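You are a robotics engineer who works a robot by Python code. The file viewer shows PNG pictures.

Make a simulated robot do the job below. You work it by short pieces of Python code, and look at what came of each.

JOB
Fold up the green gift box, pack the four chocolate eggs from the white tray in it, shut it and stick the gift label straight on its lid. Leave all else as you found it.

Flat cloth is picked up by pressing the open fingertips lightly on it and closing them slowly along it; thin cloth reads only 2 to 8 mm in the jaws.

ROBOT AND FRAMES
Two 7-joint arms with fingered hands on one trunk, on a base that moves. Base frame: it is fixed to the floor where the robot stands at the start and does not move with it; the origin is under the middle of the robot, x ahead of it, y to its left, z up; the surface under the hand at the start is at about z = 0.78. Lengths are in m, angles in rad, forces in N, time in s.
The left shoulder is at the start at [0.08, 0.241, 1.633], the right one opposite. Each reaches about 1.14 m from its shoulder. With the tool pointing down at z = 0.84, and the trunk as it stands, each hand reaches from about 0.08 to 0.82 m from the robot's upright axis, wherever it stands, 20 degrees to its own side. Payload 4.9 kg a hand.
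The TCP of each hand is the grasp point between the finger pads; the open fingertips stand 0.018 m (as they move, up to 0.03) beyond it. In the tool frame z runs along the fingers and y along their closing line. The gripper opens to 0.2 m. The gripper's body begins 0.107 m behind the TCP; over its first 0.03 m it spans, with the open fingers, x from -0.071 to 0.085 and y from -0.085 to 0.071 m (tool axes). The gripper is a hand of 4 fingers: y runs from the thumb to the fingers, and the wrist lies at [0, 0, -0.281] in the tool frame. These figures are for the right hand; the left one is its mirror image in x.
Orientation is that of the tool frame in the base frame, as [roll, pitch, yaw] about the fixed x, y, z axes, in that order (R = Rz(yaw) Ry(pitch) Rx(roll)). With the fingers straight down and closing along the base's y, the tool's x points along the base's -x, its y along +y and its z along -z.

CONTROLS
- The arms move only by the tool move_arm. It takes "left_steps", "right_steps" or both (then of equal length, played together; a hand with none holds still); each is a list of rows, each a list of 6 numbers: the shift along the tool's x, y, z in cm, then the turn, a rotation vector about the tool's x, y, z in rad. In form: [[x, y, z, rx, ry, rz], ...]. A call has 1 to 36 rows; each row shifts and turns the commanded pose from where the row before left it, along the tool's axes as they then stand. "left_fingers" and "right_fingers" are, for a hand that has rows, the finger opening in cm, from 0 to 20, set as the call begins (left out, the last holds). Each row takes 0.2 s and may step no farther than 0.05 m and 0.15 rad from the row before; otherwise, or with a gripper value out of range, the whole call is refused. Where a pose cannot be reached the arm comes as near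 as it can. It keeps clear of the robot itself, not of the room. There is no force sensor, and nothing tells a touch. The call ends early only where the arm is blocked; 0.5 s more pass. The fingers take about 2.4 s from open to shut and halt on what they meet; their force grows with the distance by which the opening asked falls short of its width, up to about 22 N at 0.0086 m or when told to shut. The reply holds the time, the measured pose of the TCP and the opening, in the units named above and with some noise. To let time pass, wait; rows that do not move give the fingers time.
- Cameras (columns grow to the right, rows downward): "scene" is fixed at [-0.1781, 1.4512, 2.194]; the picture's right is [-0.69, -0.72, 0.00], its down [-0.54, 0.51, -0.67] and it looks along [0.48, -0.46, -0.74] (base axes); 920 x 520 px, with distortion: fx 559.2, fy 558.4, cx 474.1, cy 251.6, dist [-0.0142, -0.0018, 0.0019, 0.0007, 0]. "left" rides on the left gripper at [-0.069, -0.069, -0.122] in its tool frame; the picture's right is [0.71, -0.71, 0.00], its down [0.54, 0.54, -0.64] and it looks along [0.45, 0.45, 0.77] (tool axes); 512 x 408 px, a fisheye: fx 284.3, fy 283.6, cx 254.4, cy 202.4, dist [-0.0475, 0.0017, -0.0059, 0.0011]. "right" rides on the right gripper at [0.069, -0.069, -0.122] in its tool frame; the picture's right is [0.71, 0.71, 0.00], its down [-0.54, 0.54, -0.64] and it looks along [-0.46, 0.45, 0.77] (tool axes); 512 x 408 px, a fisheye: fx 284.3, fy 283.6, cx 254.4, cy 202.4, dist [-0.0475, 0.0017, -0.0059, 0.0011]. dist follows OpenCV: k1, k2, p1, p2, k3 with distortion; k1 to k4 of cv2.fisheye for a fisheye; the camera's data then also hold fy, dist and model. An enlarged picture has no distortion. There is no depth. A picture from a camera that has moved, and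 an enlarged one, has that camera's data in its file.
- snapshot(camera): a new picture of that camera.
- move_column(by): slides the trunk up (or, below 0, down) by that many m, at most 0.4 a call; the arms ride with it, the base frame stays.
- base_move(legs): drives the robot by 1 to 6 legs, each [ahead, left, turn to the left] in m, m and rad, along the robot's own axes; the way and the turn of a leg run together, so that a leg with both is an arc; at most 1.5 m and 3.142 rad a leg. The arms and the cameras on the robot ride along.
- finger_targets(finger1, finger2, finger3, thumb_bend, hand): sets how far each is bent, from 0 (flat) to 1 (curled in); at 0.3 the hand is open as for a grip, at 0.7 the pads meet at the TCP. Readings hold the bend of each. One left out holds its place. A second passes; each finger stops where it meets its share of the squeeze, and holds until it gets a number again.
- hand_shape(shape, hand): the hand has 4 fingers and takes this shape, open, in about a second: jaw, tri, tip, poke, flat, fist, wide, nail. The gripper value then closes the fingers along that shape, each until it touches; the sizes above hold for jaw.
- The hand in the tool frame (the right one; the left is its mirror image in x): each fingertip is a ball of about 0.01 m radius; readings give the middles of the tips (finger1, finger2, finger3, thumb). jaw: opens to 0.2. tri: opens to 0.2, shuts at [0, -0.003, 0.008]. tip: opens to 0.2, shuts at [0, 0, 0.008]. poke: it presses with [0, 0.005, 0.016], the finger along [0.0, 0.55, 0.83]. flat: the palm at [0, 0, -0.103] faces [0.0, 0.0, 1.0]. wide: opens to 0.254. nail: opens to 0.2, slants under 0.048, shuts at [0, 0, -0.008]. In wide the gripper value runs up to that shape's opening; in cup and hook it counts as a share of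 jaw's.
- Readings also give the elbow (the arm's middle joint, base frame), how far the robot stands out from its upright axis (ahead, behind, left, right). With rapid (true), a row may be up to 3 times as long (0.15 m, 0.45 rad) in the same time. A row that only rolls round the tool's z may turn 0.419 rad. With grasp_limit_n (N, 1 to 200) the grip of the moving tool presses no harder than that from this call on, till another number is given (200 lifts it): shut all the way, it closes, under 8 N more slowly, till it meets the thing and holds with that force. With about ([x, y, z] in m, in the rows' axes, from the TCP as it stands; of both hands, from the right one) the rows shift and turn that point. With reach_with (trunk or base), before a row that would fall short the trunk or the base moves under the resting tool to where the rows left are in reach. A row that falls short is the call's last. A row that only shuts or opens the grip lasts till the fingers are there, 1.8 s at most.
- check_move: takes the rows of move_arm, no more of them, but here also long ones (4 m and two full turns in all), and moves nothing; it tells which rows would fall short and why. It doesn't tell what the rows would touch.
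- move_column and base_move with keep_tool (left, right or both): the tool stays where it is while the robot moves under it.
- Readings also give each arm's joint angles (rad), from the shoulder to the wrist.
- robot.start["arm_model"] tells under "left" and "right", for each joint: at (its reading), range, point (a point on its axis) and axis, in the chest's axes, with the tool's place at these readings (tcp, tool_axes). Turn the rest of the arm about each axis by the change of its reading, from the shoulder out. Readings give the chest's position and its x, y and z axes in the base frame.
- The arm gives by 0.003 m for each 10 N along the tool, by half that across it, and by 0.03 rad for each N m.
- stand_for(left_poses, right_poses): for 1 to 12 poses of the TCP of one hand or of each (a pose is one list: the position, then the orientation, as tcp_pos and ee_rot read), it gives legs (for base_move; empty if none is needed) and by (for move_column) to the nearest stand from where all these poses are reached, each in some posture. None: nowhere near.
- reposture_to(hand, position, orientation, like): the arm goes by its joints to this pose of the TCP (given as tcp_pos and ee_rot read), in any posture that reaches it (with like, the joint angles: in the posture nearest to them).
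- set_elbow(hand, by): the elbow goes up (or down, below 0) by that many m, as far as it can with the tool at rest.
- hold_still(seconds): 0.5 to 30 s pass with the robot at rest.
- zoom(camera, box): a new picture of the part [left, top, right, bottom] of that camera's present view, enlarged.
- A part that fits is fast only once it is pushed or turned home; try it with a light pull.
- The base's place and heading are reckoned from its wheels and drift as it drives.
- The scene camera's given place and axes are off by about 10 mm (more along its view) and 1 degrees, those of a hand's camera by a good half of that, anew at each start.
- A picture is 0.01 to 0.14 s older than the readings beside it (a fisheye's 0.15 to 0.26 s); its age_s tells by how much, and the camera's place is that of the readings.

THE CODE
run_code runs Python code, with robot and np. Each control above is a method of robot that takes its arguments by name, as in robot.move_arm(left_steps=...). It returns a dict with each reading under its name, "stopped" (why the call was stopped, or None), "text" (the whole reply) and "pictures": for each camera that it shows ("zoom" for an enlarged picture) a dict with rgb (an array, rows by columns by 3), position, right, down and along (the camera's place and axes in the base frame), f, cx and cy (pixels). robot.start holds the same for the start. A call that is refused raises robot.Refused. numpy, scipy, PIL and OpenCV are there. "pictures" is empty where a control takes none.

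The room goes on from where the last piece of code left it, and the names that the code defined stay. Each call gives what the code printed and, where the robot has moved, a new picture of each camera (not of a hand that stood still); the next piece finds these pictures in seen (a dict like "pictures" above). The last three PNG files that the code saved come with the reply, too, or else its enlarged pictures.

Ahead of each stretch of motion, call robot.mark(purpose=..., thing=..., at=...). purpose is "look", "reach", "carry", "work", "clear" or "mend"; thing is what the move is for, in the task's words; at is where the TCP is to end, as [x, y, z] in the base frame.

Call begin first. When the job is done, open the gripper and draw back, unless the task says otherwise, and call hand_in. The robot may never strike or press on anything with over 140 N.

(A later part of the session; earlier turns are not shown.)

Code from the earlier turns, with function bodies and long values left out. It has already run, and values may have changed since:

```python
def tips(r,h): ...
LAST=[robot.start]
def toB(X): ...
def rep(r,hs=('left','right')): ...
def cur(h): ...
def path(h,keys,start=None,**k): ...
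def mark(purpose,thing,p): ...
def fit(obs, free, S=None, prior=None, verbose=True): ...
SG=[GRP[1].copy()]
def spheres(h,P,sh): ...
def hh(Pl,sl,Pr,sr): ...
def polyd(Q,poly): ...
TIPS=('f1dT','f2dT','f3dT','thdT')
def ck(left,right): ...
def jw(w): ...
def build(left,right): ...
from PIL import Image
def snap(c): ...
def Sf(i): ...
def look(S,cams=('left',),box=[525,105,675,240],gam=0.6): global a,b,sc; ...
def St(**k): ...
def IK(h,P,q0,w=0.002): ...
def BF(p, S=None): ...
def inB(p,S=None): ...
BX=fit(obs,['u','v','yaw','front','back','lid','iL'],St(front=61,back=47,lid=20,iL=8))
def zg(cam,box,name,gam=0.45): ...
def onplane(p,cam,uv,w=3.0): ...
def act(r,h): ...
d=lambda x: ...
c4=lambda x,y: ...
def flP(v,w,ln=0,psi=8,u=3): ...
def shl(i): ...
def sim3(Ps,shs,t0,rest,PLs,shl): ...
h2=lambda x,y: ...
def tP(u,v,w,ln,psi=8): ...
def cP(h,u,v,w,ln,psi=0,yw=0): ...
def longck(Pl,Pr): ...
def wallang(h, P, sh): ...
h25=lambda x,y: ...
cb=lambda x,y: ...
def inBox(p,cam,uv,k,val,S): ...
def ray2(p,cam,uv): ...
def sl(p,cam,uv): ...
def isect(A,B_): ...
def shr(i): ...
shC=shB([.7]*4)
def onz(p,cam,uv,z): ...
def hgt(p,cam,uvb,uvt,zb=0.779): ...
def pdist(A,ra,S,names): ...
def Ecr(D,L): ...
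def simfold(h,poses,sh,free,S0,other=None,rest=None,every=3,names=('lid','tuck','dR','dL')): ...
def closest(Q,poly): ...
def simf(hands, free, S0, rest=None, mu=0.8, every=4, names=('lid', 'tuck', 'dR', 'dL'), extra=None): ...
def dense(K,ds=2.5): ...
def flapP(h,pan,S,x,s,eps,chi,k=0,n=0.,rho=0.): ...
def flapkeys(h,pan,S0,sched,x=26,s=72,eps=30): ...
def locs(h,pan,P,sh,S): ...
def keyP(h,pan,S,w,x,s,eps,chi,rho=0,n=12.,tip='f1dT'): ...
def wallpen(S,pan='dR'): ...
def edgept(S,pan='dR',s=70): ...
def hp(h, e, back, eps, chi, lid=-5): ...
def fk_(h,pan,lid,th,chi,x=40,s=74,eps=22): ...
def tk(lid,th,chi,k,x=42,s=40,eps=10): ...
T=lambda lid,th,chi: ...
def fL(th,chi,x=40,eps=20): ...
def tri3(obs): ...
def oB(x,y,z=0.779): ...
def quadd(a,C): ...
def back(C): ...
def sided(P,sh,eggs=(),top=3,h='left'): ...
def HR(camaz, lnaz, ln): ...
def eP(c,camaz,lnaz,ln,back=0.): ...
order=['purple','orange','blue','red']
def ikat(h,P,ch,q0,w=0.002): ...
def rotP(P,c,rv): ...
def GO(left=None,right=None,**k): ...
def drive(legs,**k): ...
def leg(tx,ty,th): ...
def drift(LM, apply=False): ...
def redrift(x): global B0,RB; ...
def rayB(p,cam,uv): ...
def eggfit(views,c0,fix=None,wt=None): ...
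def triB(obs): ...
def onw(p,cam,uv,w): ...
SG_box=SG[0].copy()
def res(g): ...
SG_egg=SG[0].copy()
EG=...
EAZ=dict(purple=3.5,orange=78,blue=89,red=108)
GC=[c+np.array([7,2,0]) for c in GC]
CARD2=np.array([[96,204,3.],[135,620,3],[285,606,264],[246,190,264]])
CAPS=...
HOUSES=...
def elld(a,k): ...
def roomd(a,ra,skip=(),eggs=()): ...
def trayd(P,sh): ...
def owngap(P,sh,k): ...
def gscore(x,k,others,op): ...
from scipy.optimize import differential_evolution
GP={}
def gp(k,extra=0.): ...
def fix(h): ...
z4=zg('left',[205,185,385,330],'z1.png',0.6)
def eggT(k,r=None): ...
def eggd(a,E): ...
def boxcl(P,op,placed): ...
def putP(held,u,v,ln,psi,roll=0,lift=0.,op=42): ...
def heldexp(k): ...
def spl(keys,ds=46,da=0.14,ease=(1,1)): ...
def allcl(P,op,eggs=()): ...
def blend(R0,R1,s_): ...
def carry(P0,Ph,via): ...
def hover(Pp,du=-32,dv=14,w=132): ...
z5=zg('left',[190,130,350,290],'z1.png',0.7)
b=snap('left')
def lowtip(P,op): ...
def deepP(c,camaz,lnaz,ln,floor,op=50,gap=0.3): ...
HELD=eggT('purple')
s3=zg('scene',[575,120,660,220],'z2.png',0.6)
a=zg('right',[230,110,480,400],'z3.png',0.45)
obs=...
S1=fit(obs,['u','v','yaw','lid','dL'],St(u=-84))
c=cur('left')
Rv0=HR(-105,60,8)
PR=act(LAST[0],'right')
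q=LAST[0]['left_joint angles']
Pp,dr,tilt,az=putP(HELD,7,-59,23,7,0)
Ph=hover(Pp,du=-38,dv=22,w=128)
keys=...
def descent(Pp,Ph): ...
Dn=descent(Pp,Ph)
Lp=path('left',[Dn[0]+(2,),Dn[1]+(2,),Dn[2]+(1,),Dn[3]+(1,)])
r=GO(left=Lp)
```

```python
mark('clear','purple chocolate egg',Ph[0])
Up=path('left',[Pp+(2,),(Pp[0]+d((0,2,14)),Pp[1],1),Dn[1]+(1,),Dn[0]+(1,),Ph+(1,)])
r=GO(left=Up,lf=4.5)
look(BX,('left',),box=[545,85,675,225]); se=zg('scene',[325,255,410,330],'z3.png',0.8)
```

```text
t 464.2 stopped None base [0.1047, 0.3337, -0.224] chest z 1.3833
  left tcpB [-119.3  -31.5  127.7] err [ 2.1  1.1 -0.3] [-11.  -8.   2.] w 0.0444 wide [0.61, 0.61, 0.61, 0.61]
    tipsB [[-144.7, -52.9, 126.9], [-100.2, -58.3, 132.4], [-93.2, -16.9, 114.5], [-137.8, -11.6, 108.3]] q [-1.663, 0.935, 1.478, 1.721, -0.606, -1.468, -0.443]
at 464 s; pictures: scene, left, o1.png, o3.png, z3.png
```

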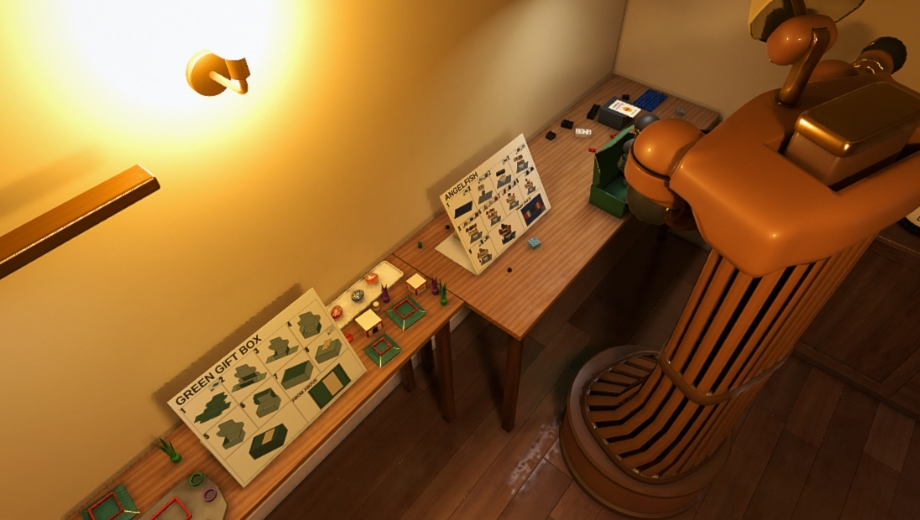

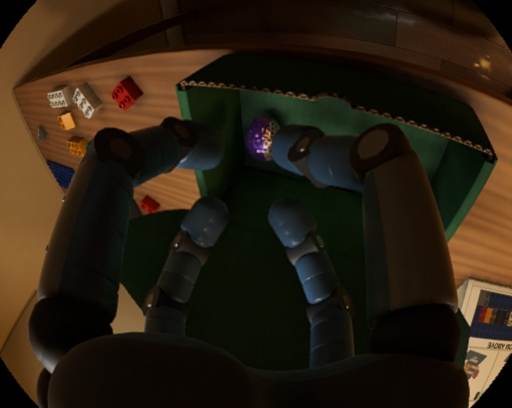

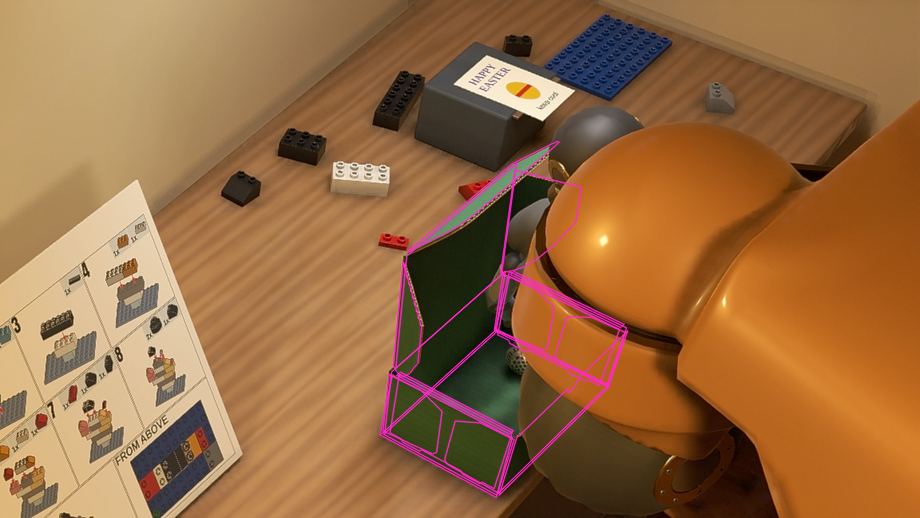

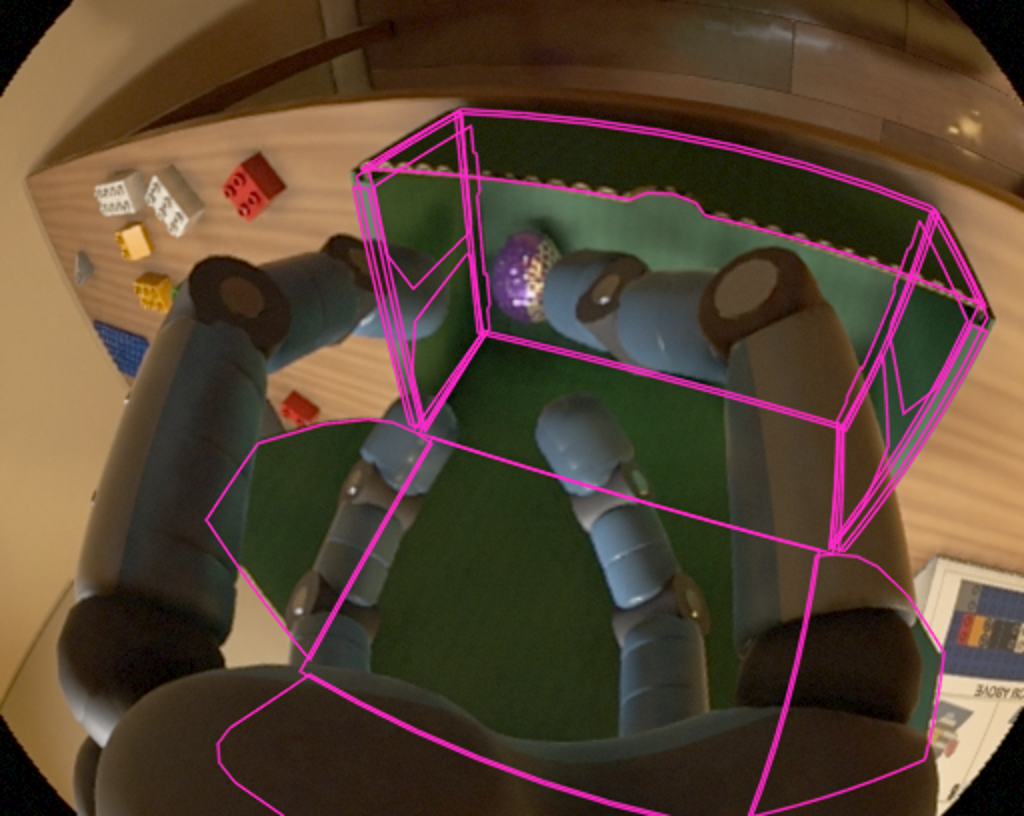

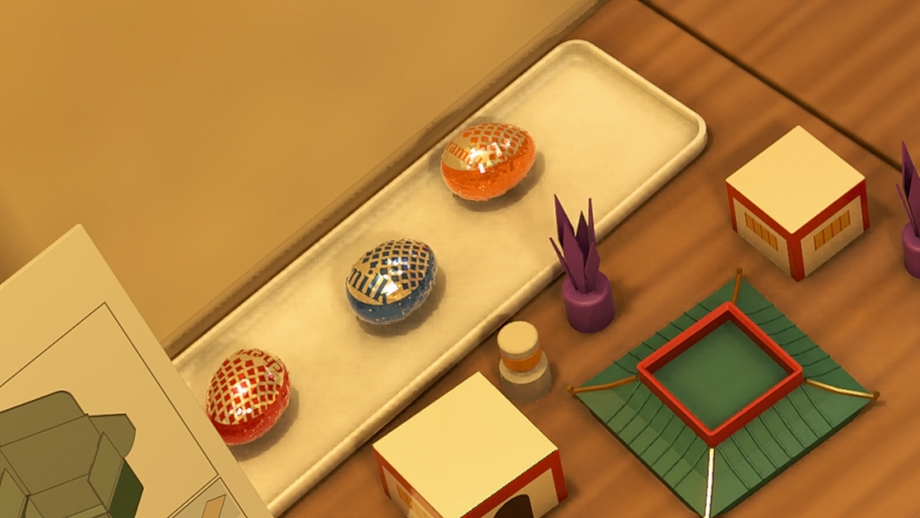

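```python
PLACED=[(BF(onplane(b,'left',(263,139),20.3)),BX['yaw'])]; print(inB(PLACED[0][0]))
SG[0]=SG_egg.copy()
zp=zg('scene',[372,275,402,310],'z1.png',0.7)
for uv in [(484,457),(430,427),(503,385),(492,420),(443,245)]:
    print(uv,min([ (triB([(z5,'left',uv),(se,'scene',s_)])[1][0],s_,triB([(z5,'left',uv),(se,'scene',s_)])[0].tolist()) for s_ in [(556,194),(590,197),(549,235),(579,210),(598,245),(587,288)]]))
x=eggfit([(se,'scene',[(441,170),(450,143),(475,126),(507,123),(530,136),(536,155),(525,179),(500,197),(472,202),(449,192)])],EG['orange'],fix=(22.0,23.8,17.3))
SG[0]=SG_box.copy()
print(eggfit([(z4,'left',[(116,258),(128,226),(158,214),(188,228),(203,262),(195,297),(160,315),(126,298)])],EG['blue'],fix=(21.7,23.5,17.2)),eggfit([(z5,'left',[(185,345),(197,308),(228,293),(262,312),(277,355),(266,390),(232,403),(198,385)])],EG['blue'],fix=(21.7,23.5,17.2)))
```

```text
[  8.75790915 -68.80872374  20.3       ]
(484, 457) (0.2, (579, 210), [313.4, 868.5, 84.8])
(430, 427) (1.2, (549, 235), [325.0, 879.1, 70.8])
(503, 385) (0.3, (598, 245), [306.0, 868.1, 64.9])
(492, 420) (2.5, (590, 197), [313.5, 858.0, 81.1])
(443, 245) (1.8, (587, 288), [319.0, 865.5, 20.1])
[406.4 836.2  22.   23.7  17.3  69.6] rms 0.35
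[393.9 915.   21.8  23.6  17.5  86.9] rms 0.61
[393.3 916.1  21.7  23.6  17.3  88. ] rms 0.52
[393.91819617 914.99793434  21.76215366  23.56057424  17.50631448
  86.86732836] [393.25337823 916.05985519  21.71906761  23.57369685  17.25043934
  88.01710323]
at 464 s; pictures: z1.png
```

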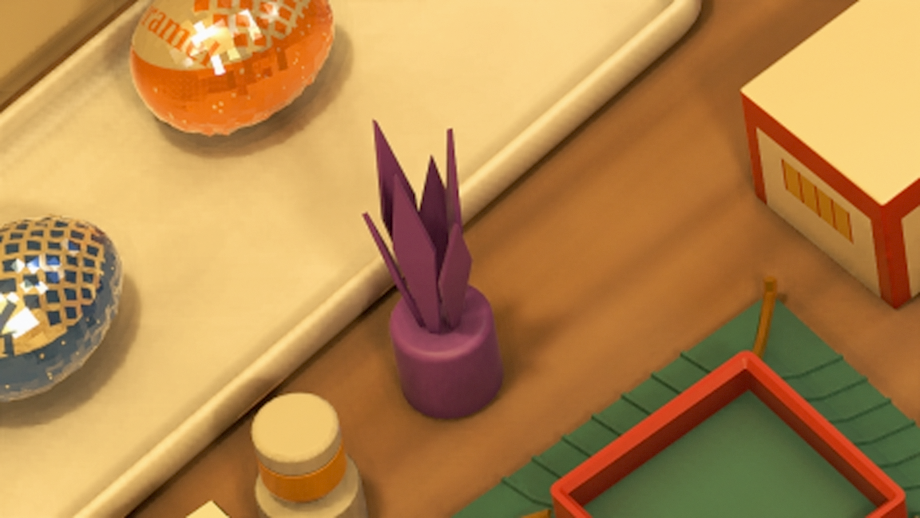

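```python
EG.update(orange=np.array([403.4,837.,21.7]),blue=np.array([393.6,915.5,21.7]),red=np.array([402.6,999.,21.7])); EAZ.update(orange=72,blue=88)
CAPS[0]=(np.array([318,866.]),85,13); CAPS[3]=(np.array([317,912.]),33,11)
HOUSES=[([(p[0]-3,p[1]) for p in pl],h_) for pl,h_ in HOUSES]
WALL0=380.
def roomd(a,ra,skip=(),eggs=()):
    D={'WALL':WALL0+0.086*a[:,1]-a[:,0]-ra,'gcard':quadd(a,GC)-ra,'acard':np.minimum(quadd(a,CARD2),quadd(a,back(CARD2)))-ra}
    for i,(c,h_,r_) in enumerate(CAPS): D['cap%d'%i]=np.hypot(np.maximum(np.linalg.norm(a[:,:2]-c[:2],axis=1)-r_,0),np.maximum(a[:,2]-h_,0))-ra
    for i,(pl,h_) in enumerate(HOUSES): D['house%d'%i]=np.hypot(polyd(a[:,:2],pl),np.maximum(a[:,2]-h_,0))-ra
    for k in eggs: D[k]=elld(a,k)-ra
    return D
def rimd(P,op):
    a,ra,na=spheres('left',P,jw(op)); t=a[[i for i,n in enumerate(na) if n[2:3]=='d']]; uu=t[:,0]-0.086*(t[:,1]-753)
    return float(min(np.hypot(uu-340,t[:,2]-7).min(),np.hypot(uu-426,t[:,2]-7).min())-2-11.5)
def tP_(k,x,op=38): return deepP(EG[k],x[0],x[1],x[2],4.4+2,op=op,gap=0)
def gsc(x,k,others,op=47):
    P,bk=tP_(k,x); Po=(P[0]-P[1][:,2]*1.5,P[1]); a,ra,na=spheres('left',Po,jw(op)); ra=np.where(ra<14,np.minimum(ra,11.5),ra); best=(99,)
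    for b_ in (0,15,30):
        for n_,v in roomd(a-P[1][:,2]*b_,ra,eggs=others).items(): best=min(best,(round(float(v.min()),1),na[v.argmin()],n_))
    return best,round(bk,1),round(rimd(Po,op),1),owngap(Po,jw(op),k)
for i,k in list(enumerate(order))[1:]:
    def cost(x):
        cl,bk,rm,og=gsc(x,k,order[i+1:]); return -min(cl[0],8)+2.5*max(0,bk+0.5)+2*max(0,0.5-rm)+2*max(0,2.5-og)+0.3*bk
    s=differential_evolution(cost,[(-125,-55),(150,230),(4,24)],maxiter=20,popsize=10,seed=2,polish=False); GP[k]=s.x
    print(k,s.x.round(1),gsc(s.x,k,order[i+1:]),sided(tP_(k,s.x)[0],jw(47),eggs=order[i+1:],top=4))
```

```text
orange [-95.1 174.5  18.3] ((7.0, 'f2p', 'WALL'), np.float64(1.2), 12.4, 2.0) [(4.5, 'f2p', 'WALL'), (4.6, 'f3p', 'cap0'), (14.7, 'f3d', 'blue'), (20.4, 'f3p', 'cap3')]
blue [-79.2 200.2  11.8] ((2.1, 'f1p', 'WALL'), np.float64(-0.5), 2.2, 1.9) [(-0.2, 'f1p', 'WALL'), (0.7, 'thp', 'cap0'), (9.2, 'f3m', 'house0'), (18.4, 'f2d', 'red')]
red [-86.3 183.9  13.2] ((8.1, 'f1p', 'WALL'), np.float64(-0.6), 4.4, 1.7) [(5.7, 'f1p', 'WALL'), (19.9, 'f3m', 'cap7'), (22.7, 'thm', 'house0'), (30.5, 'thp', 'cap3')]
at 464 s; pictures: none, as the robot has not moved
```

```python
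WALL0=383.
for i,k in list(enumerate(order))[1:]:
    def cost(x):
        cl,bk,rm,og=gsc(x,k,order[i+1:]); return -min(cl[0],8)+2.5*max(0,bk+0.5)+2*max(0,0.5-rm)+2*max(0,2.5-og)+0.3*bk
    s=differential_evolution(cost,[(-125,-55),(150,230),(4,24)],maxiter=20,popsize=10,seed=2,polish=False); GP[k]=s.x
    print(k,s.x.round(1),gsc(s.x,k,order[i+1:]),sided(tP_(k,s.x)[0],jw(47),eggs=order[i+1:],top=3))
def gp(k,extra=0.): P=tP_(k,GP[k])[0]; return (P[0]-P[1][:,2]*extra,P[1])
def route(k,Ph,via):
    # keys from the pre-grasp at the tray to the hover over the box
    P0=gp(k,34); pts=via+[(150,775,190),(35,620,190),(-60,380,175),BF((-62,125,160))]
    return [P0]+[(np.array(p,float),blend(P0[1],Ph[1],s_)) for p,s_ in zip(pts,[0]*len(via)+[0.06,0.28,0.6,0.92])]+[Ph]
k='orange'; VIA={'orange':[(372,830,118),(290,815,160)]}
fix('left'); keys=route(k,cur('left'),VIA[k])[::-1]; Lp=spl(keys); print(len(Lp),[allcl(P,47,order[2:]) for P in Lp]); print(ck(Lp,None))
```

```text
orange [-94.9 175.5  16.4] ((7.7, 'f1p', 'WALL'), np.float64(0.5), 11.0, 1.9) [(5.2, 'f1p', 'WALL'), (6.1, 'f3p', 'cap0'), (14.8, 'f3d', 'blue')]
blue [-84.1 228.9   9.6] ((2.6, 'f1p', 'WALL'), np.float64(-0.5), 5.9, 2.5) [(0.4, 'f1p', 'WALL'), (1.3, 'thp', 'cap0'), (16.6, 'f3m', 'house0')]
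red [-82.5 188.8  13.4] ((8.3, 'f1p', 'WALL'), np.float64(-0.5), 3.5, 2.1) [(5.9, 'f1p', 'WALL'), (18.6, 'f3m', 'cap7'), (26.2, 'thm', 'house0')]
28 [(18.3, 'palm', 'tuck'), (27.1, 'palm', 'tuck'), (28.1, 'f3p', 'dL'), (40.5, 'f3m', 'dL'), (45.7, 'f2m', 'dL'), (48.0, 'f2m', 'dL'), (77.6, 'f2m', 'dL'), (118.1, 'f2d', 'dL'), (143.3, 'thdT', 'table'), (143.0, 'f3dT', 'BRICK'), (143.3, 'f3dT', 'BRICK'), (152.0, 'f2dT', 'BRICK'), (156.3, 'thdT', 'table'), (159.8, 'thdT', 'table'), (154.3, 'f2d', 'acard'), (141.5, 'f2d', 'acard'), (115.0, 'f2d', 'cap2'), (80.1, 'f2dT', 'cap2'), (58.2, 'f2dT', 'cap2'), (49.2, 'f3dT', 'cap2'), (40.0, 'thdT', 'cap2'), (32.7, 'thdT', 'cap2'), (44.0, 'thd', 'cap2'), (52.1, 'f3dT', 'cap0'), (29.3, 'f3dT', 'cap0'), (14.5, 'f3d', 'cap0'), (7.6, 'f3m', 'cap0'), (7.1, 'f3m', 'cap0')]
left hand would fall short: row 11, 12, 13 (row 11: joint 4 at its end (1 is at the shoulder); short by 0.042 m and 0.087 rad; another posture of the arm reaches the last pose; with reach_with the robot looks for a place from which the rows are in reach)
at 464 s; pictures: scene
```

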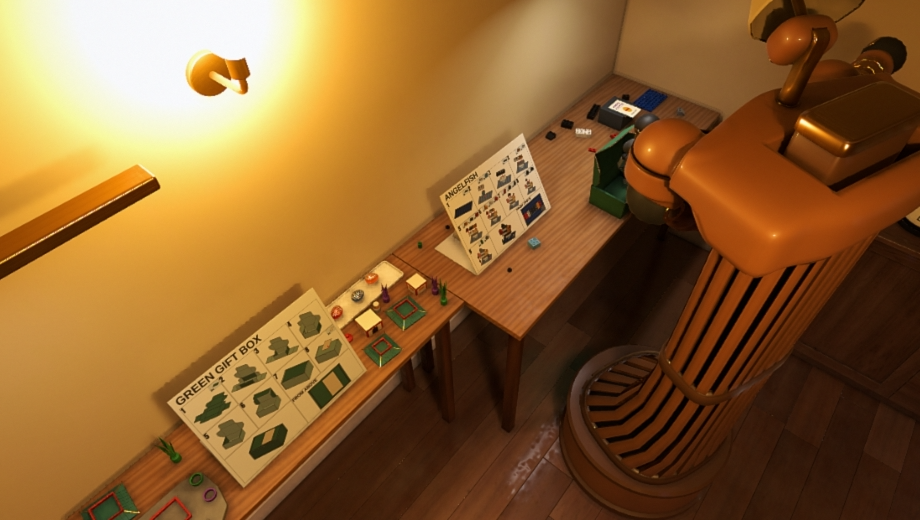

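```python
def route(k,Ph,via):
    P0=gp(k,34); pts=via+[(165,775,186),(85,640,155),(50,480,122),(-25,290,122),BF((-62,125,142))]
    return [P0]+[(np.array(p,float),blend(P0[1],Ph[1],s_)) for p,s_ in zip(pts,[0]*len(via)+[0.05,0.22,0.45,0.72,0.94])]+[Ph]
keys=route(k,cur('left'),VIA[k])[::-1]; Lp=spl(keys); print(len(Lp),[allcl(P,47,order[2:])[0] for P in Lp])
kw,_=build(Lp,None); print(robot.check_move(**kw)['text'][:900])
```

```text
28 [18.4, 26.0, 26.1, 35.4, 38.9, 28.5, 53.6, 79.0, 93.2, 74.9, 70.4, 73.0, 81.2, 78.5, 79.3, 82.1, 86.5, 66.1, 44.4, 38.4, 37.3, 31.4, 43.9, 52.0, 29.3, 14.5, 7.6, 7.1]
every row is in reach
left fingertips at the last pose, as now bent (base frame): [[0.923, 0.892, 0.841], [0.917, 0.937, 0.841], [0.874, 0.931, 0.828], [0.88, 0.886, 0.828]]
at 464 s; pictures: scene
```

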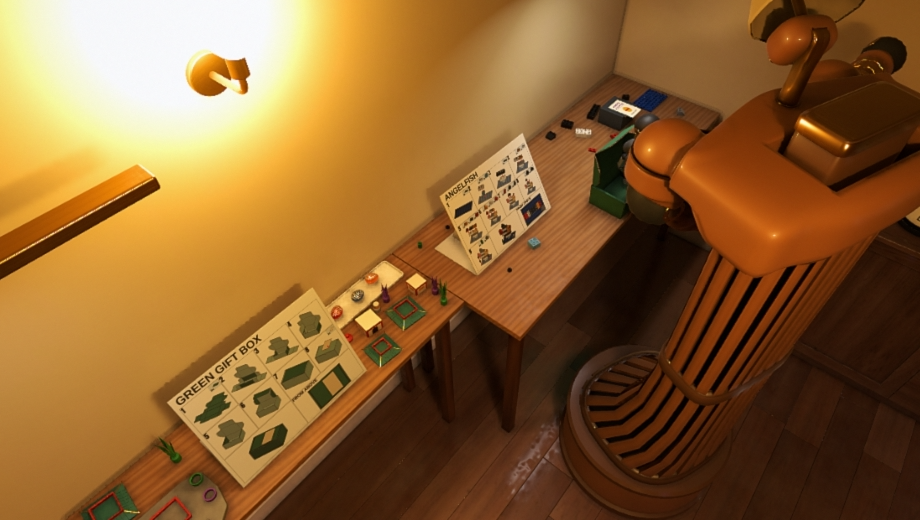

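```python
keys[-1]=(gp(k,66)[0]+[4,0,0],gp(k)[1]); keys[-2]=(np.array([355,826,135.]),keys[-2][1]); Lp=spl(keys); print([allcl(P,47,order[2:]) for P in Lp[-5:]])
mark('reach','orange chocolate egg',gp(k)[0])
r=GO(left=Lp,lf=4.8); print(r['left_elbow'])
b=snap('left'); Image.fromarray((255*(b['rgb']/255.)**0.7).astype(np.uint8)).resize((1024,816)).save('o3.png')
z1=zg('left',[180,70,340,230],'z1.png',0.7)
```

```text
[(49.1, 'thm', 'cap2'), (44.3, 'f3dT', 'cap0'), (25.2, 'f3dT', 'cap0'), (14.7, 'f3d', 'cap0'), (11.9, 'f3m', 'cap0')]
t 470.7 stopped None base [0.1048, 0.3336, -0.224] chest z 1.3833
  left tcpB [389.  836.1  92.3] err [ 2.6 -2.6 -0.9] [ 0.  5. -2.] w 0.0482 wide [0.61, 0.6, 0.6, 0.6]
    tipsB [[411.6, 809.9, 91.2], [416.0, 857.5, 91.0], [371.0, 862.3, 77.2], [365.9, 814.3, 78.6]] q [0.052, 1.127, 1.564, 1.389, -0.876, -1.37, -0.339]
[0.636, 0.5246, 1.1893]
at 471 s; pictures: scene, left, o3.png, z1.png
```

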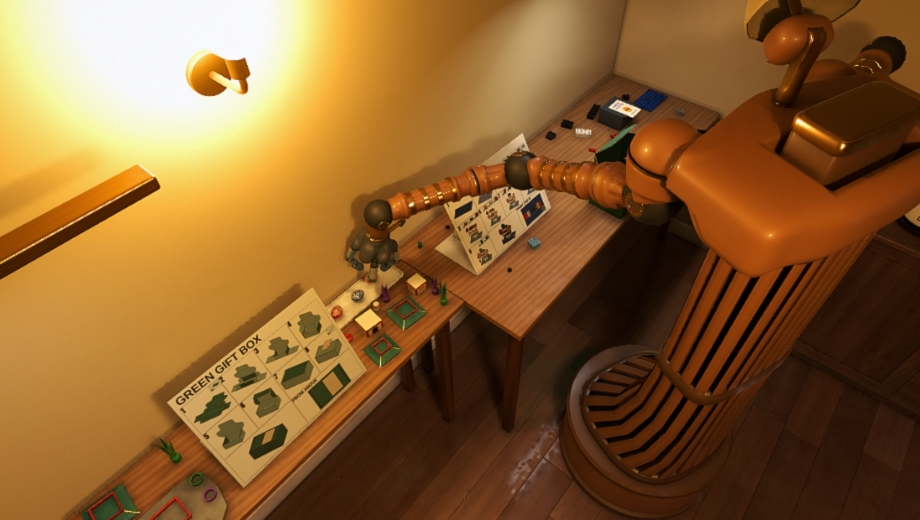

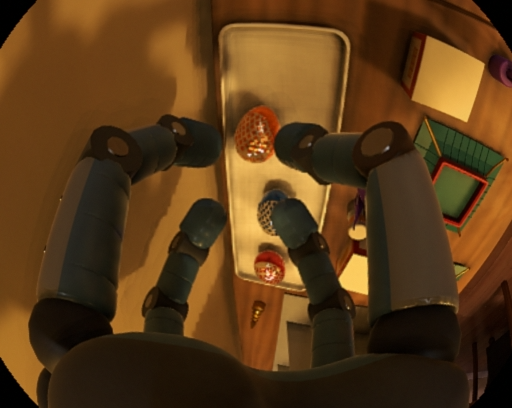

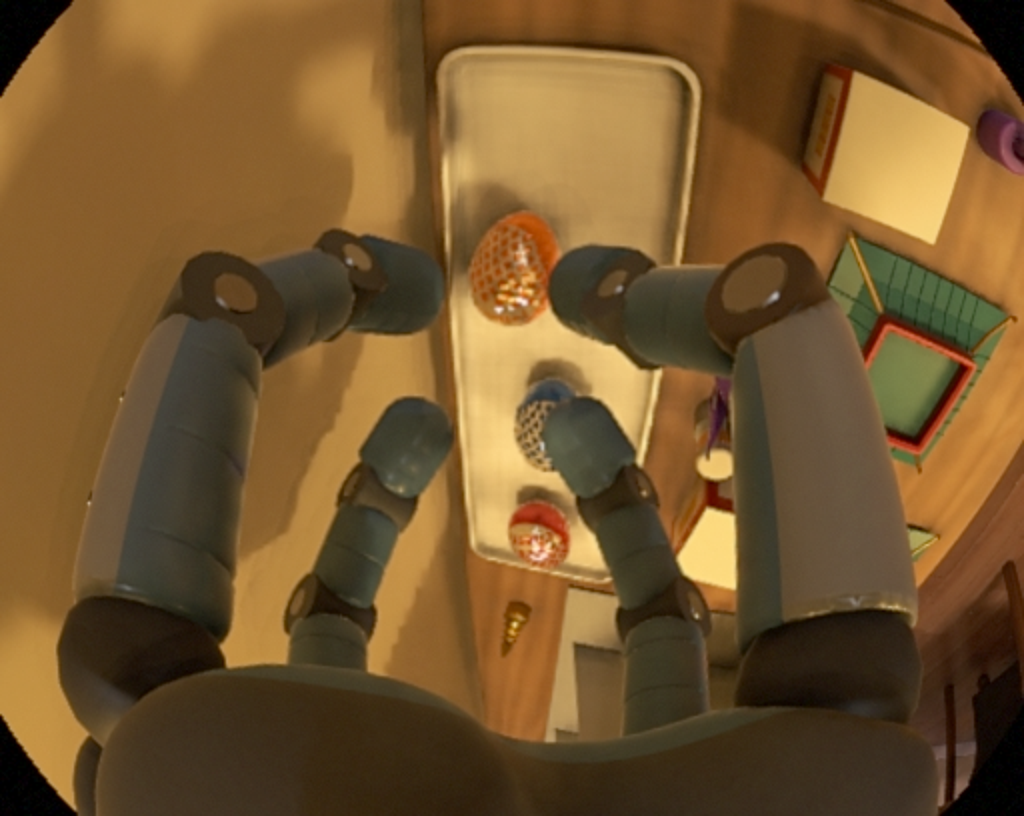

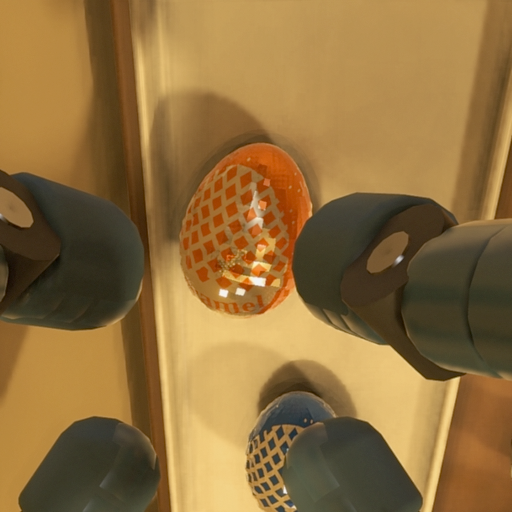

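```python
x=eggfit([(z1,'left',[(180,245),(192,195),(222,158),(258,143),(292,160),(310,198),(292,290),(250,317),(208,304),(187,280)])],EG['orange'],fix=(21.7,23.6,17.3))
print(onw(b,'left',(270,267.5),21.7),[onw(z1,'left',uv,0) for uv in [(112,10),(122,180),(133,400)]],onw(b,'left',(358,232),33))
EG['orange'][:2]=x[:2]; EAZ['orange']=x[5]; print(gsc(GP['orange'],'orange',['blue']))
fix('left'); r=GO(left=path('left',[gp(k,30)+(2,),gp(k,3.5)+(2,)]))
b=snap('left'); Image.fromarray((255*(b['rgb']/255.)**0.7).astype(np.uint8)).resize((1024,816)).save('o3.png')
print(sided(act(r,'left'),jw(48),eggs=['blue']))
```

```text
[402.6 832.1  21.7  23.6  17.3  73.6] rms 0.26
[401.  991.5  21.7] [array([440.9, 781.7,   0. ]), array([446.6, 827. ,   0. ]), array([457.7, 909.5,  -0. ])] [316.6 909.   33. ]
((3.7, 'f3m', 'cap0'), np.float64(0.5), 11.1, 2.1)
t 472.1 stopped None base [0.1048, 0.3337, -0.224] chest z 1.3833
  left tcpB [398.9 833.1  35.2] err [-0.3  0.8  1.9] [ 0.  5. -2.] w 0.0482 wide [0.61, 0.6, 0.6, 0.6]
    tipsB [[421.5, 806.9, 34.1], [425.9, 854.5, 33.9], [380.8, 859.3, 20.1], [375.8, 811.4, 21.5]] q [0.089, 1.066, 1.571, 1.258, -0.834, -1.276, -0.286]
[(3.1, 'f3p', 'cap0'), (6.4, 'f2p', 'WALL'), (20.2, 'f3d', 'blue')]
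at 472 s; pictures: scene, left, o3.png
```

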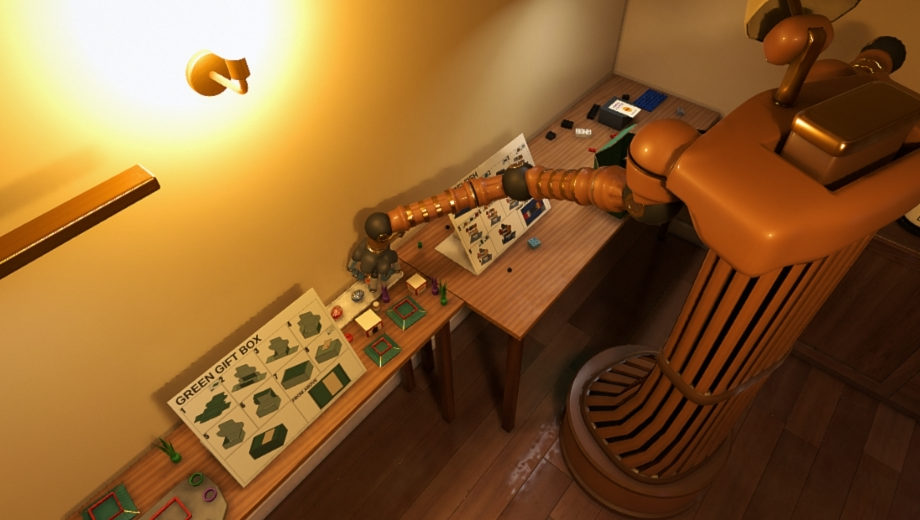

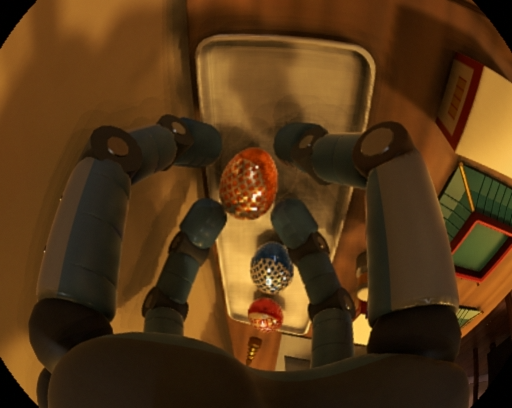

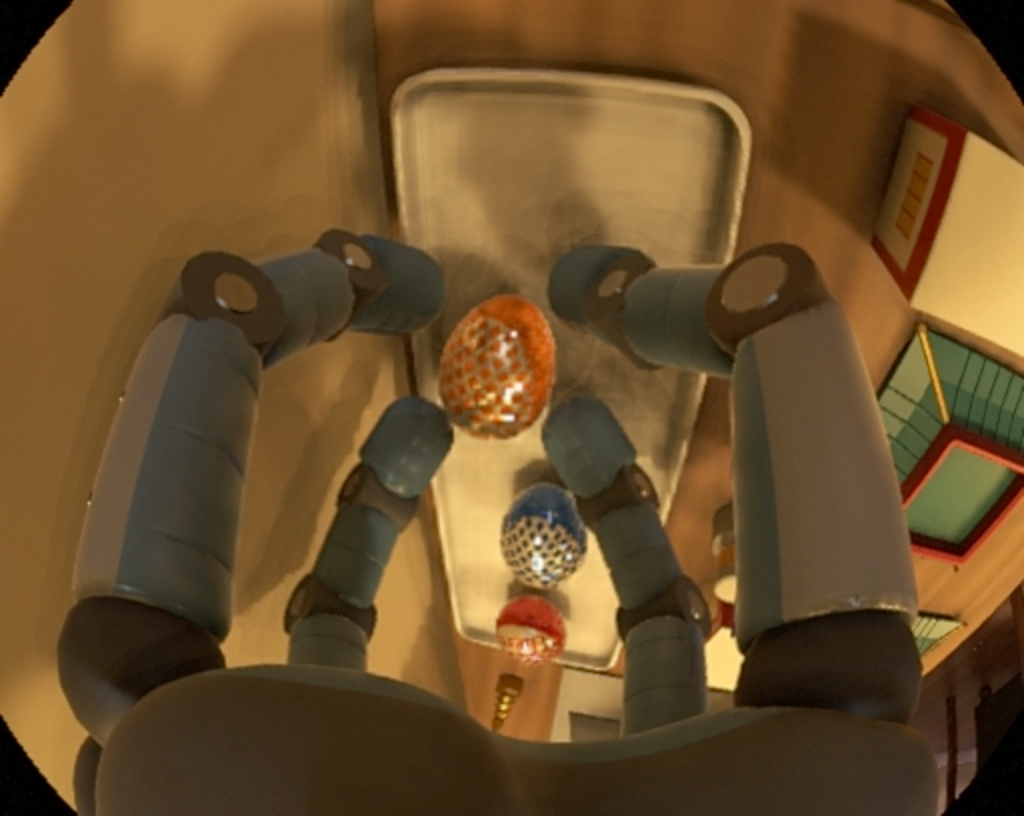

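```python
import inspect
rep(LAST[0])
zg('left',[100,40,420,330],'a.png',0.9)
```

```text
t 472.1 stopped None base [0.1048, 0.3337, -0.224] chest z 1.3833
  left tcpB [398.9 833.1  35.2] err [-0.3  0.8  1.9] [ 0.  5. -2.] w 0.0482 wide [0.61, 0.6, 0.6, 0.6]
    tipsB [[421.5, 806.9, 34.1], [425.9, 854.5, 33.9], [380.8, 859.3, 20.1], [375.8, 811.4, 21.5]] q [0.089, 1.066, 1.571, 1.258, -0.834, -1.276, -0.286]
  right tcpB [-283.3  -37.    76.2] err [-1.   1.8 -1.6] [-4. -0.  3.] w 0.0 wide [0.69, 0.7, 0.69, 0.7]
    tipsB [[-282.1, -24.2, 69.6], [-272.2, -33.4, 72.6], [-275.7, -45.4, 66.6], [-286.3, -36.7, 64.9]] q [1.389, 1.721, -2.552, 2.286, 0.525, -0.286, 0.738]
at 472 s; pictures: a.png
```

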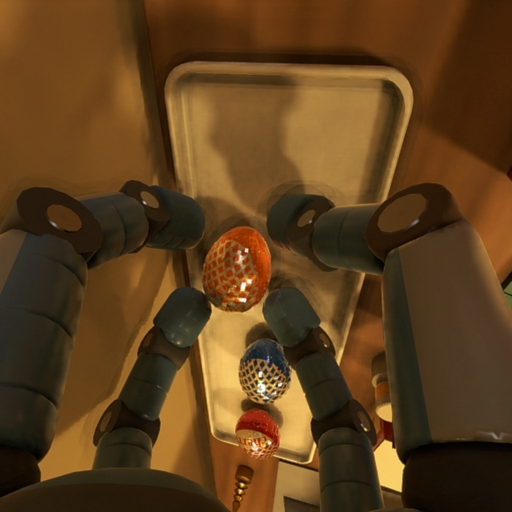

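```python
P=act(LAST[0],'left'); print(cur('left')[0],P[0],gp('orange',0)[0],gp('orange',3.5)[0])
for op in (48,44,40,37):
    a_,ra,na=spheres('left',gp('orange',0),jw(op)); print(op,[a_[na.index(n)].round(1).tolist() for n in TIPS])
print(np.array(LAST[0]['left_fingertips'])*1000)
```

```text
[399.23095191 832.32165782  33.25907763] [398.9059848 833.0839047  35.2      ] [400.21549741 832.24380595  29.90130913] [399.23095191 832.32165782  33.25907763]
48 [[423.4, 806.1, 29.0], [427.5, 854.0, 29.1], [381.5, 858.0, 15.5], [377.4, 810.1, 15.4]]
44 [[422.2, 807.7, 28.6], [426.0, 852.7, 28.7], [382.8, 856.5, 15.9], [378.9, 811.4, 15.8]]
40 [[420.9, 809.2, 28.2], [424.6, 851.5, 28.3], [384.0, 855.0, 16.3], [380.4, 812.7, 16.2]]
37 [[420.0, 810.3, 27.9], [423.5, 850.5, 28.0], [384.9, 853.8, 16.6], [381.5, 813.7, 16.5]]
[[-33.7  -0.4   7.9]
 [  0.   33.5   8.2]
 [ 34.1   0.6   8.9]
 [  0.3 -33.8   7.3]]
at 472 s; pictures: none, as the robot has not moved
```

```python
err=act(LAST[0],'left')[0]-cur('left')[0]
Pg=gp('orange',0); T1=(gp('orange',1.2)[0]-err,Pg[1]); T2=(Pg[0]-err,Pg[1])
mark('reach','orange chocolate egg',Pg[0])
r=GO(left=[T1],lf=4.4,quiet=True)
r=GO(left=[T2,T2,T2],lf=3.0,grasp_limit_n=8)
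zg('left',[100,40,420,330],'a.png',0.9)
```

```text
t 473.9 stopped None base [0.1048, 0.3336, -0.224] chest z 1.3833
  left tcpB [399.4 830.7  29.6] err [-1.2 -0.8  1.6] [ 0.  5. -2.] w 0.0369 wide [0.63, 0.63, 0.63, 0.63]
    tipsB [[417.8, 809.9, 27.8], [421.5, 848.6, 28.3], [384.3, 850.5, 16.4], [382.4, 814.1, 16.9]] q [0.093, 1.07, 1.587, 1.246, -0.843, -1.26, -0.288]
at 474 s; pictures: scene, left, a.png
```

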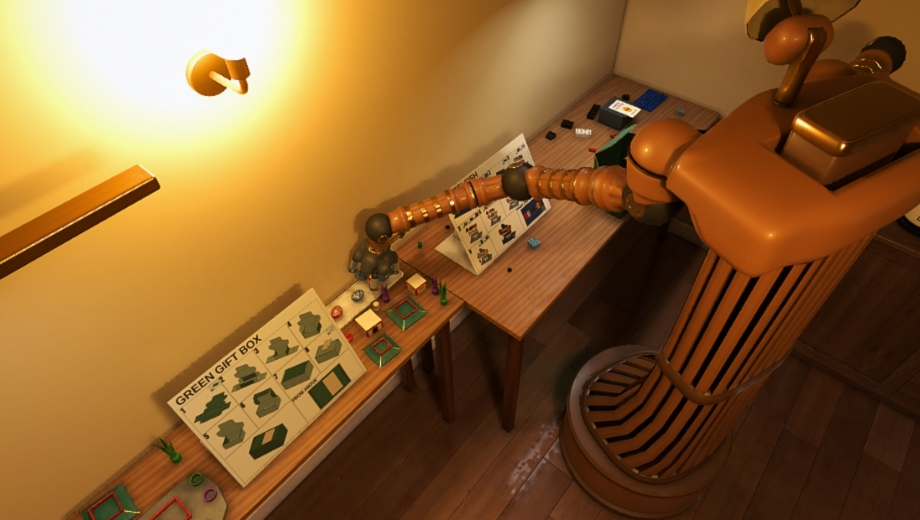

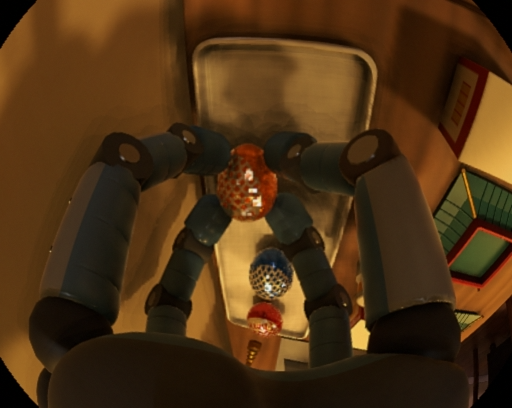

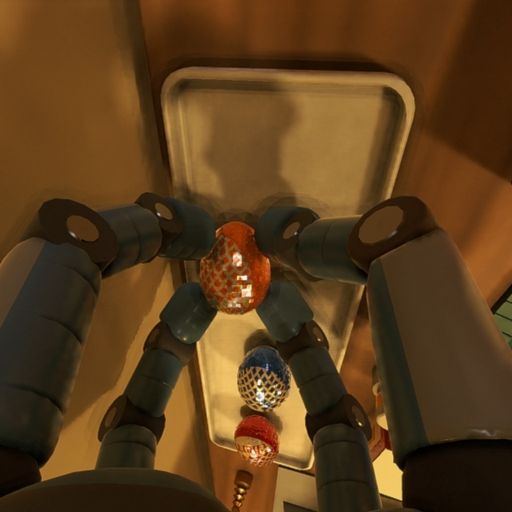

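```python
bA=snap('left')
HELD=eggT('orange'); print(HELD)
for ln in (12,6,0):
    Pp,drop,tilt,az=putP(HELD,7,-20,ln,7); print(ln,round(drop,1),round(tilt,1),round(az,1),boxcl(Pp,45,PLACED))
Pp=putP(HELD,7,-20,12,7)[0]; Ph=hover(Pp,du=-38,dv=22,w=128)
keys=route('orange',Ph,VIA['orange']); rows_=path('left',[gp('orange',8)+(1,),gp('orange',20)+(1,),gp('orange',34)+(1,)])
mark('carry','orange chocolate egg',Pp[0])
r=GO(left=rows_)
zg('left',[100,40,420,330],'a.png',0.9)
```

```text
(array([0.15      , 0.15      , 8.45841306]), array([0.5590394 , 0.82720678, 0.05660288]))
12 1.4 5.9 -18.6 [(2.5, 'f1p', 'front'), (5.9, 'f3p', 'back'), (5.2, 'egg')]
6 1.0 4.8 -18.4 [(2.8, 'f1p', 'front'), (7.1, 'f3p', 'back'), (4.3, 'egg')]
0 1.0 3.6 -18.1 [(3.2, 'thp', 'front'), (8.3, 'f2p', 'lid'), (2.8, 'egg')]
t 475.0 stopped None base [0.1048, 0.3336, -0.224] chest z 1.3833
  left tcpB [391.7 832.   62.4] err [ 1.  -1.  -0.1] [ 7. -3. -1.] w 0.0373 wide [0.63, 0.63, 0.63, 0.63]
    tipsB [[410.1, 811.2, 60.6], [414.5, 850.0, 60.3], [376.4, 852.1, 49.7], [374.2, 814.4, 49.3]] q [0.052, 1.087, 1.573, 1.349, -0.84, -1.325, -0.319]
at 475 s; pictures: scene, left, a.png
```

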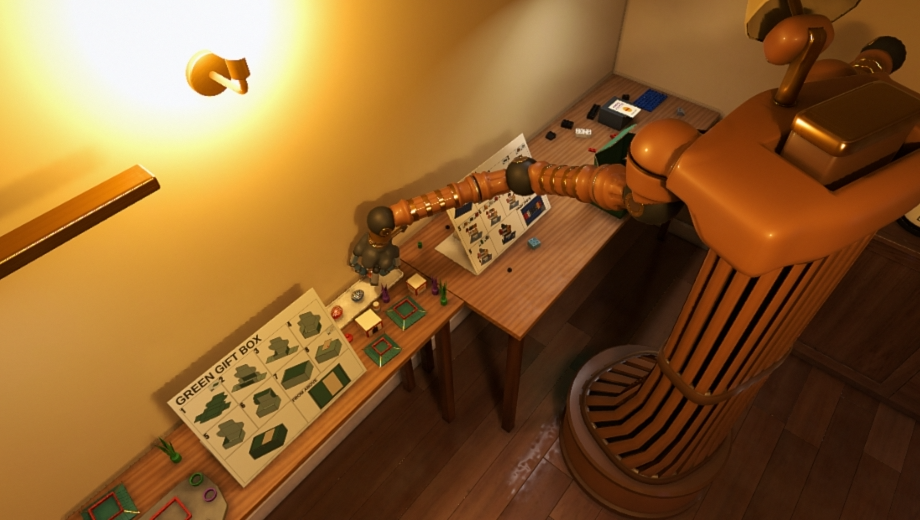

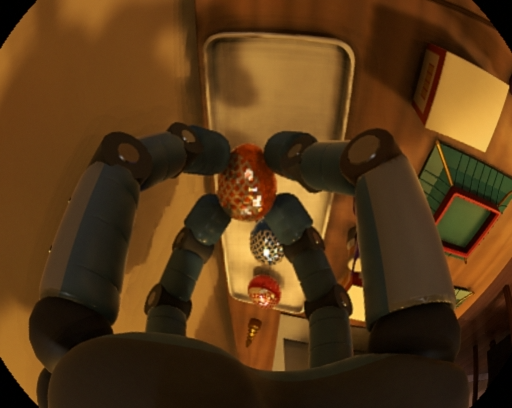

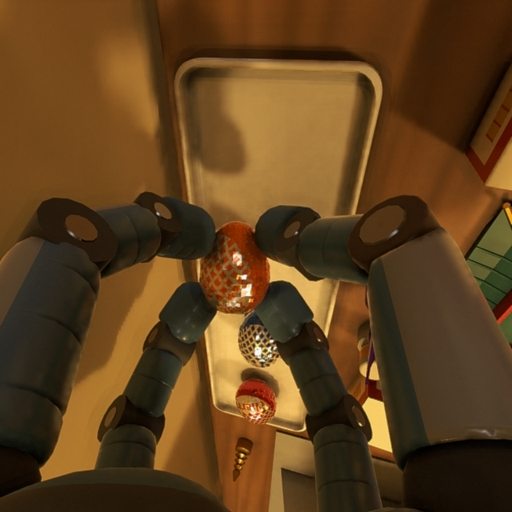

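```python
bB=snap('left')
Pp=putP(HELD,7,-20,10,7)[0]; Ph=hover(Pp,du=-38,dv=22,w=128)
keys=route('orange',Ph,VIA['orange']); rows_=spl(keys); print(len(rows_))
for P in rows_: print(P[0].round(0),allcl(P,37,eggs=('blue','red')))
print(ck(rows_,None))
for P in descent(Pp,Ph): print(inB(P[0]).round(0),boxcl(P,37,PLACED))
```

```text
27
[388. 833.  80.] (7.3, 'f3m', 'cap0')
[377. 831. 110.] (17.0, 'f3d', 'cap0')
[343. 825. 140.] (31.7, 'f3dT', 'cap0')
[302. 818. 156.] (54.0, 'f3dT', 'cap0')
[259. 808. 169.] (45.5, 'thm', 'cap2')
[216. 797. 179.] (33.3, 'thdT', 'cap2')
[174. 780. 186.] (38.6, 'thdT', 'cap2')
[140. 751. 183.] (38.9, 'f3dT', 'cap2')
[116. 714. 174.] (45.7, 'f2dT', 'cap2')
[ 97. 674. 163.] (70.8, 'f2d', 'cap2')
[ 82. 632. 153.] (87.8, 'f2d', 'acard')
[ 72. 589. 142.] (84.3, 'f2d', 'acard')
[ 64. 546. 131.] (81.4, 'f2d', 'acard')
[ 55. 501. 123.] (80.8, 'f2m', 'acard')
[ 43. 458. 122.] (81.1, 'thdT', 'BRICK')
[ 29. 414. 122.] (74.5, 'thdT', 'BRICK')
[ 12. 372. 122.] (75.0, 'f3dT', 'BRICK')
[ -6. 330. 122.] (82.9, 'f3dT', 'BRICK')
[-25. 289. 122.] (91.7, 'f1p', 'dL')
[-51. 252. 125.] (73.6, 'f1m', 'dL')
[-81. 218. 130.] (40.1, 'f2p', 'dL')
[-110.  184.  137.] (22.1, 'f2p', 'dL')
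[-129.  143.  142.] (45.9, 'f1dT', 'sL')
[-131.   98.  141.] (35.9, 'f3p', 'dL')
[-127.   52.  136.] (32.0, 'palm', 'tuck')
[-121.   21.  131.] (21.2, 'palm', 'tuck')
[-116.    4.  128.] (13.7, 'palm', 'tuck')
every row is in reach
[-9. -5. 96.] [(6.3, 'palm', 'tuck'), (17.9, 'thm', 'front'), (57.3, 'egg')]
[  3. -13.  62.] [(10.2, 'thp', 'front'), (14.4, 'f3p', 'lid'), (26.6, 'egg')]
[  6. -19.  40.] [(6.8, 'thp', 'front'), (9.4, 'f3p', 'lid'), (9.4, 'egg')]
[  6. -19.  30.] [(4.9, 'f1p', 'front'), (8.6, 'f3p', 'back'), (5.8, 'egg')]
at 475 s; pictures: scene
```

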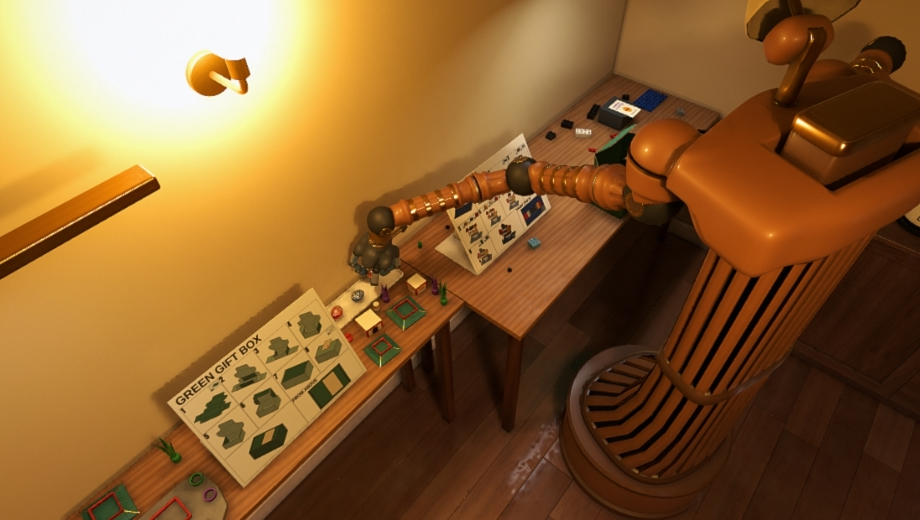

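```python
r=GO(left=rows_); look(BX,('left',),box=[545,85,675,225])
```

```text
t 481.4 stopped None base [0.1048, 0.3337, -0.224] chest z 1.3821
  left tcpB [-116.9    4.9  126. ] err [-0.4  0.7 -2. ] [-0. -5.  2.] w 0.036 wide [0.63, 0.63, 0.64, 0.63]
    tipsB [[-137.2, -12.6, 118.3], [-100.7, -19.0, 124.7], [-94.5, 19.9, 118.0], [-131.7, 23.9, 112.2]] q [-1.635, 1.269, 1.724, 1.665, -1.11, -1.29, -0.564]
at 481 s; pictures: scene, left, sc.png, o1.png, o3.png
```

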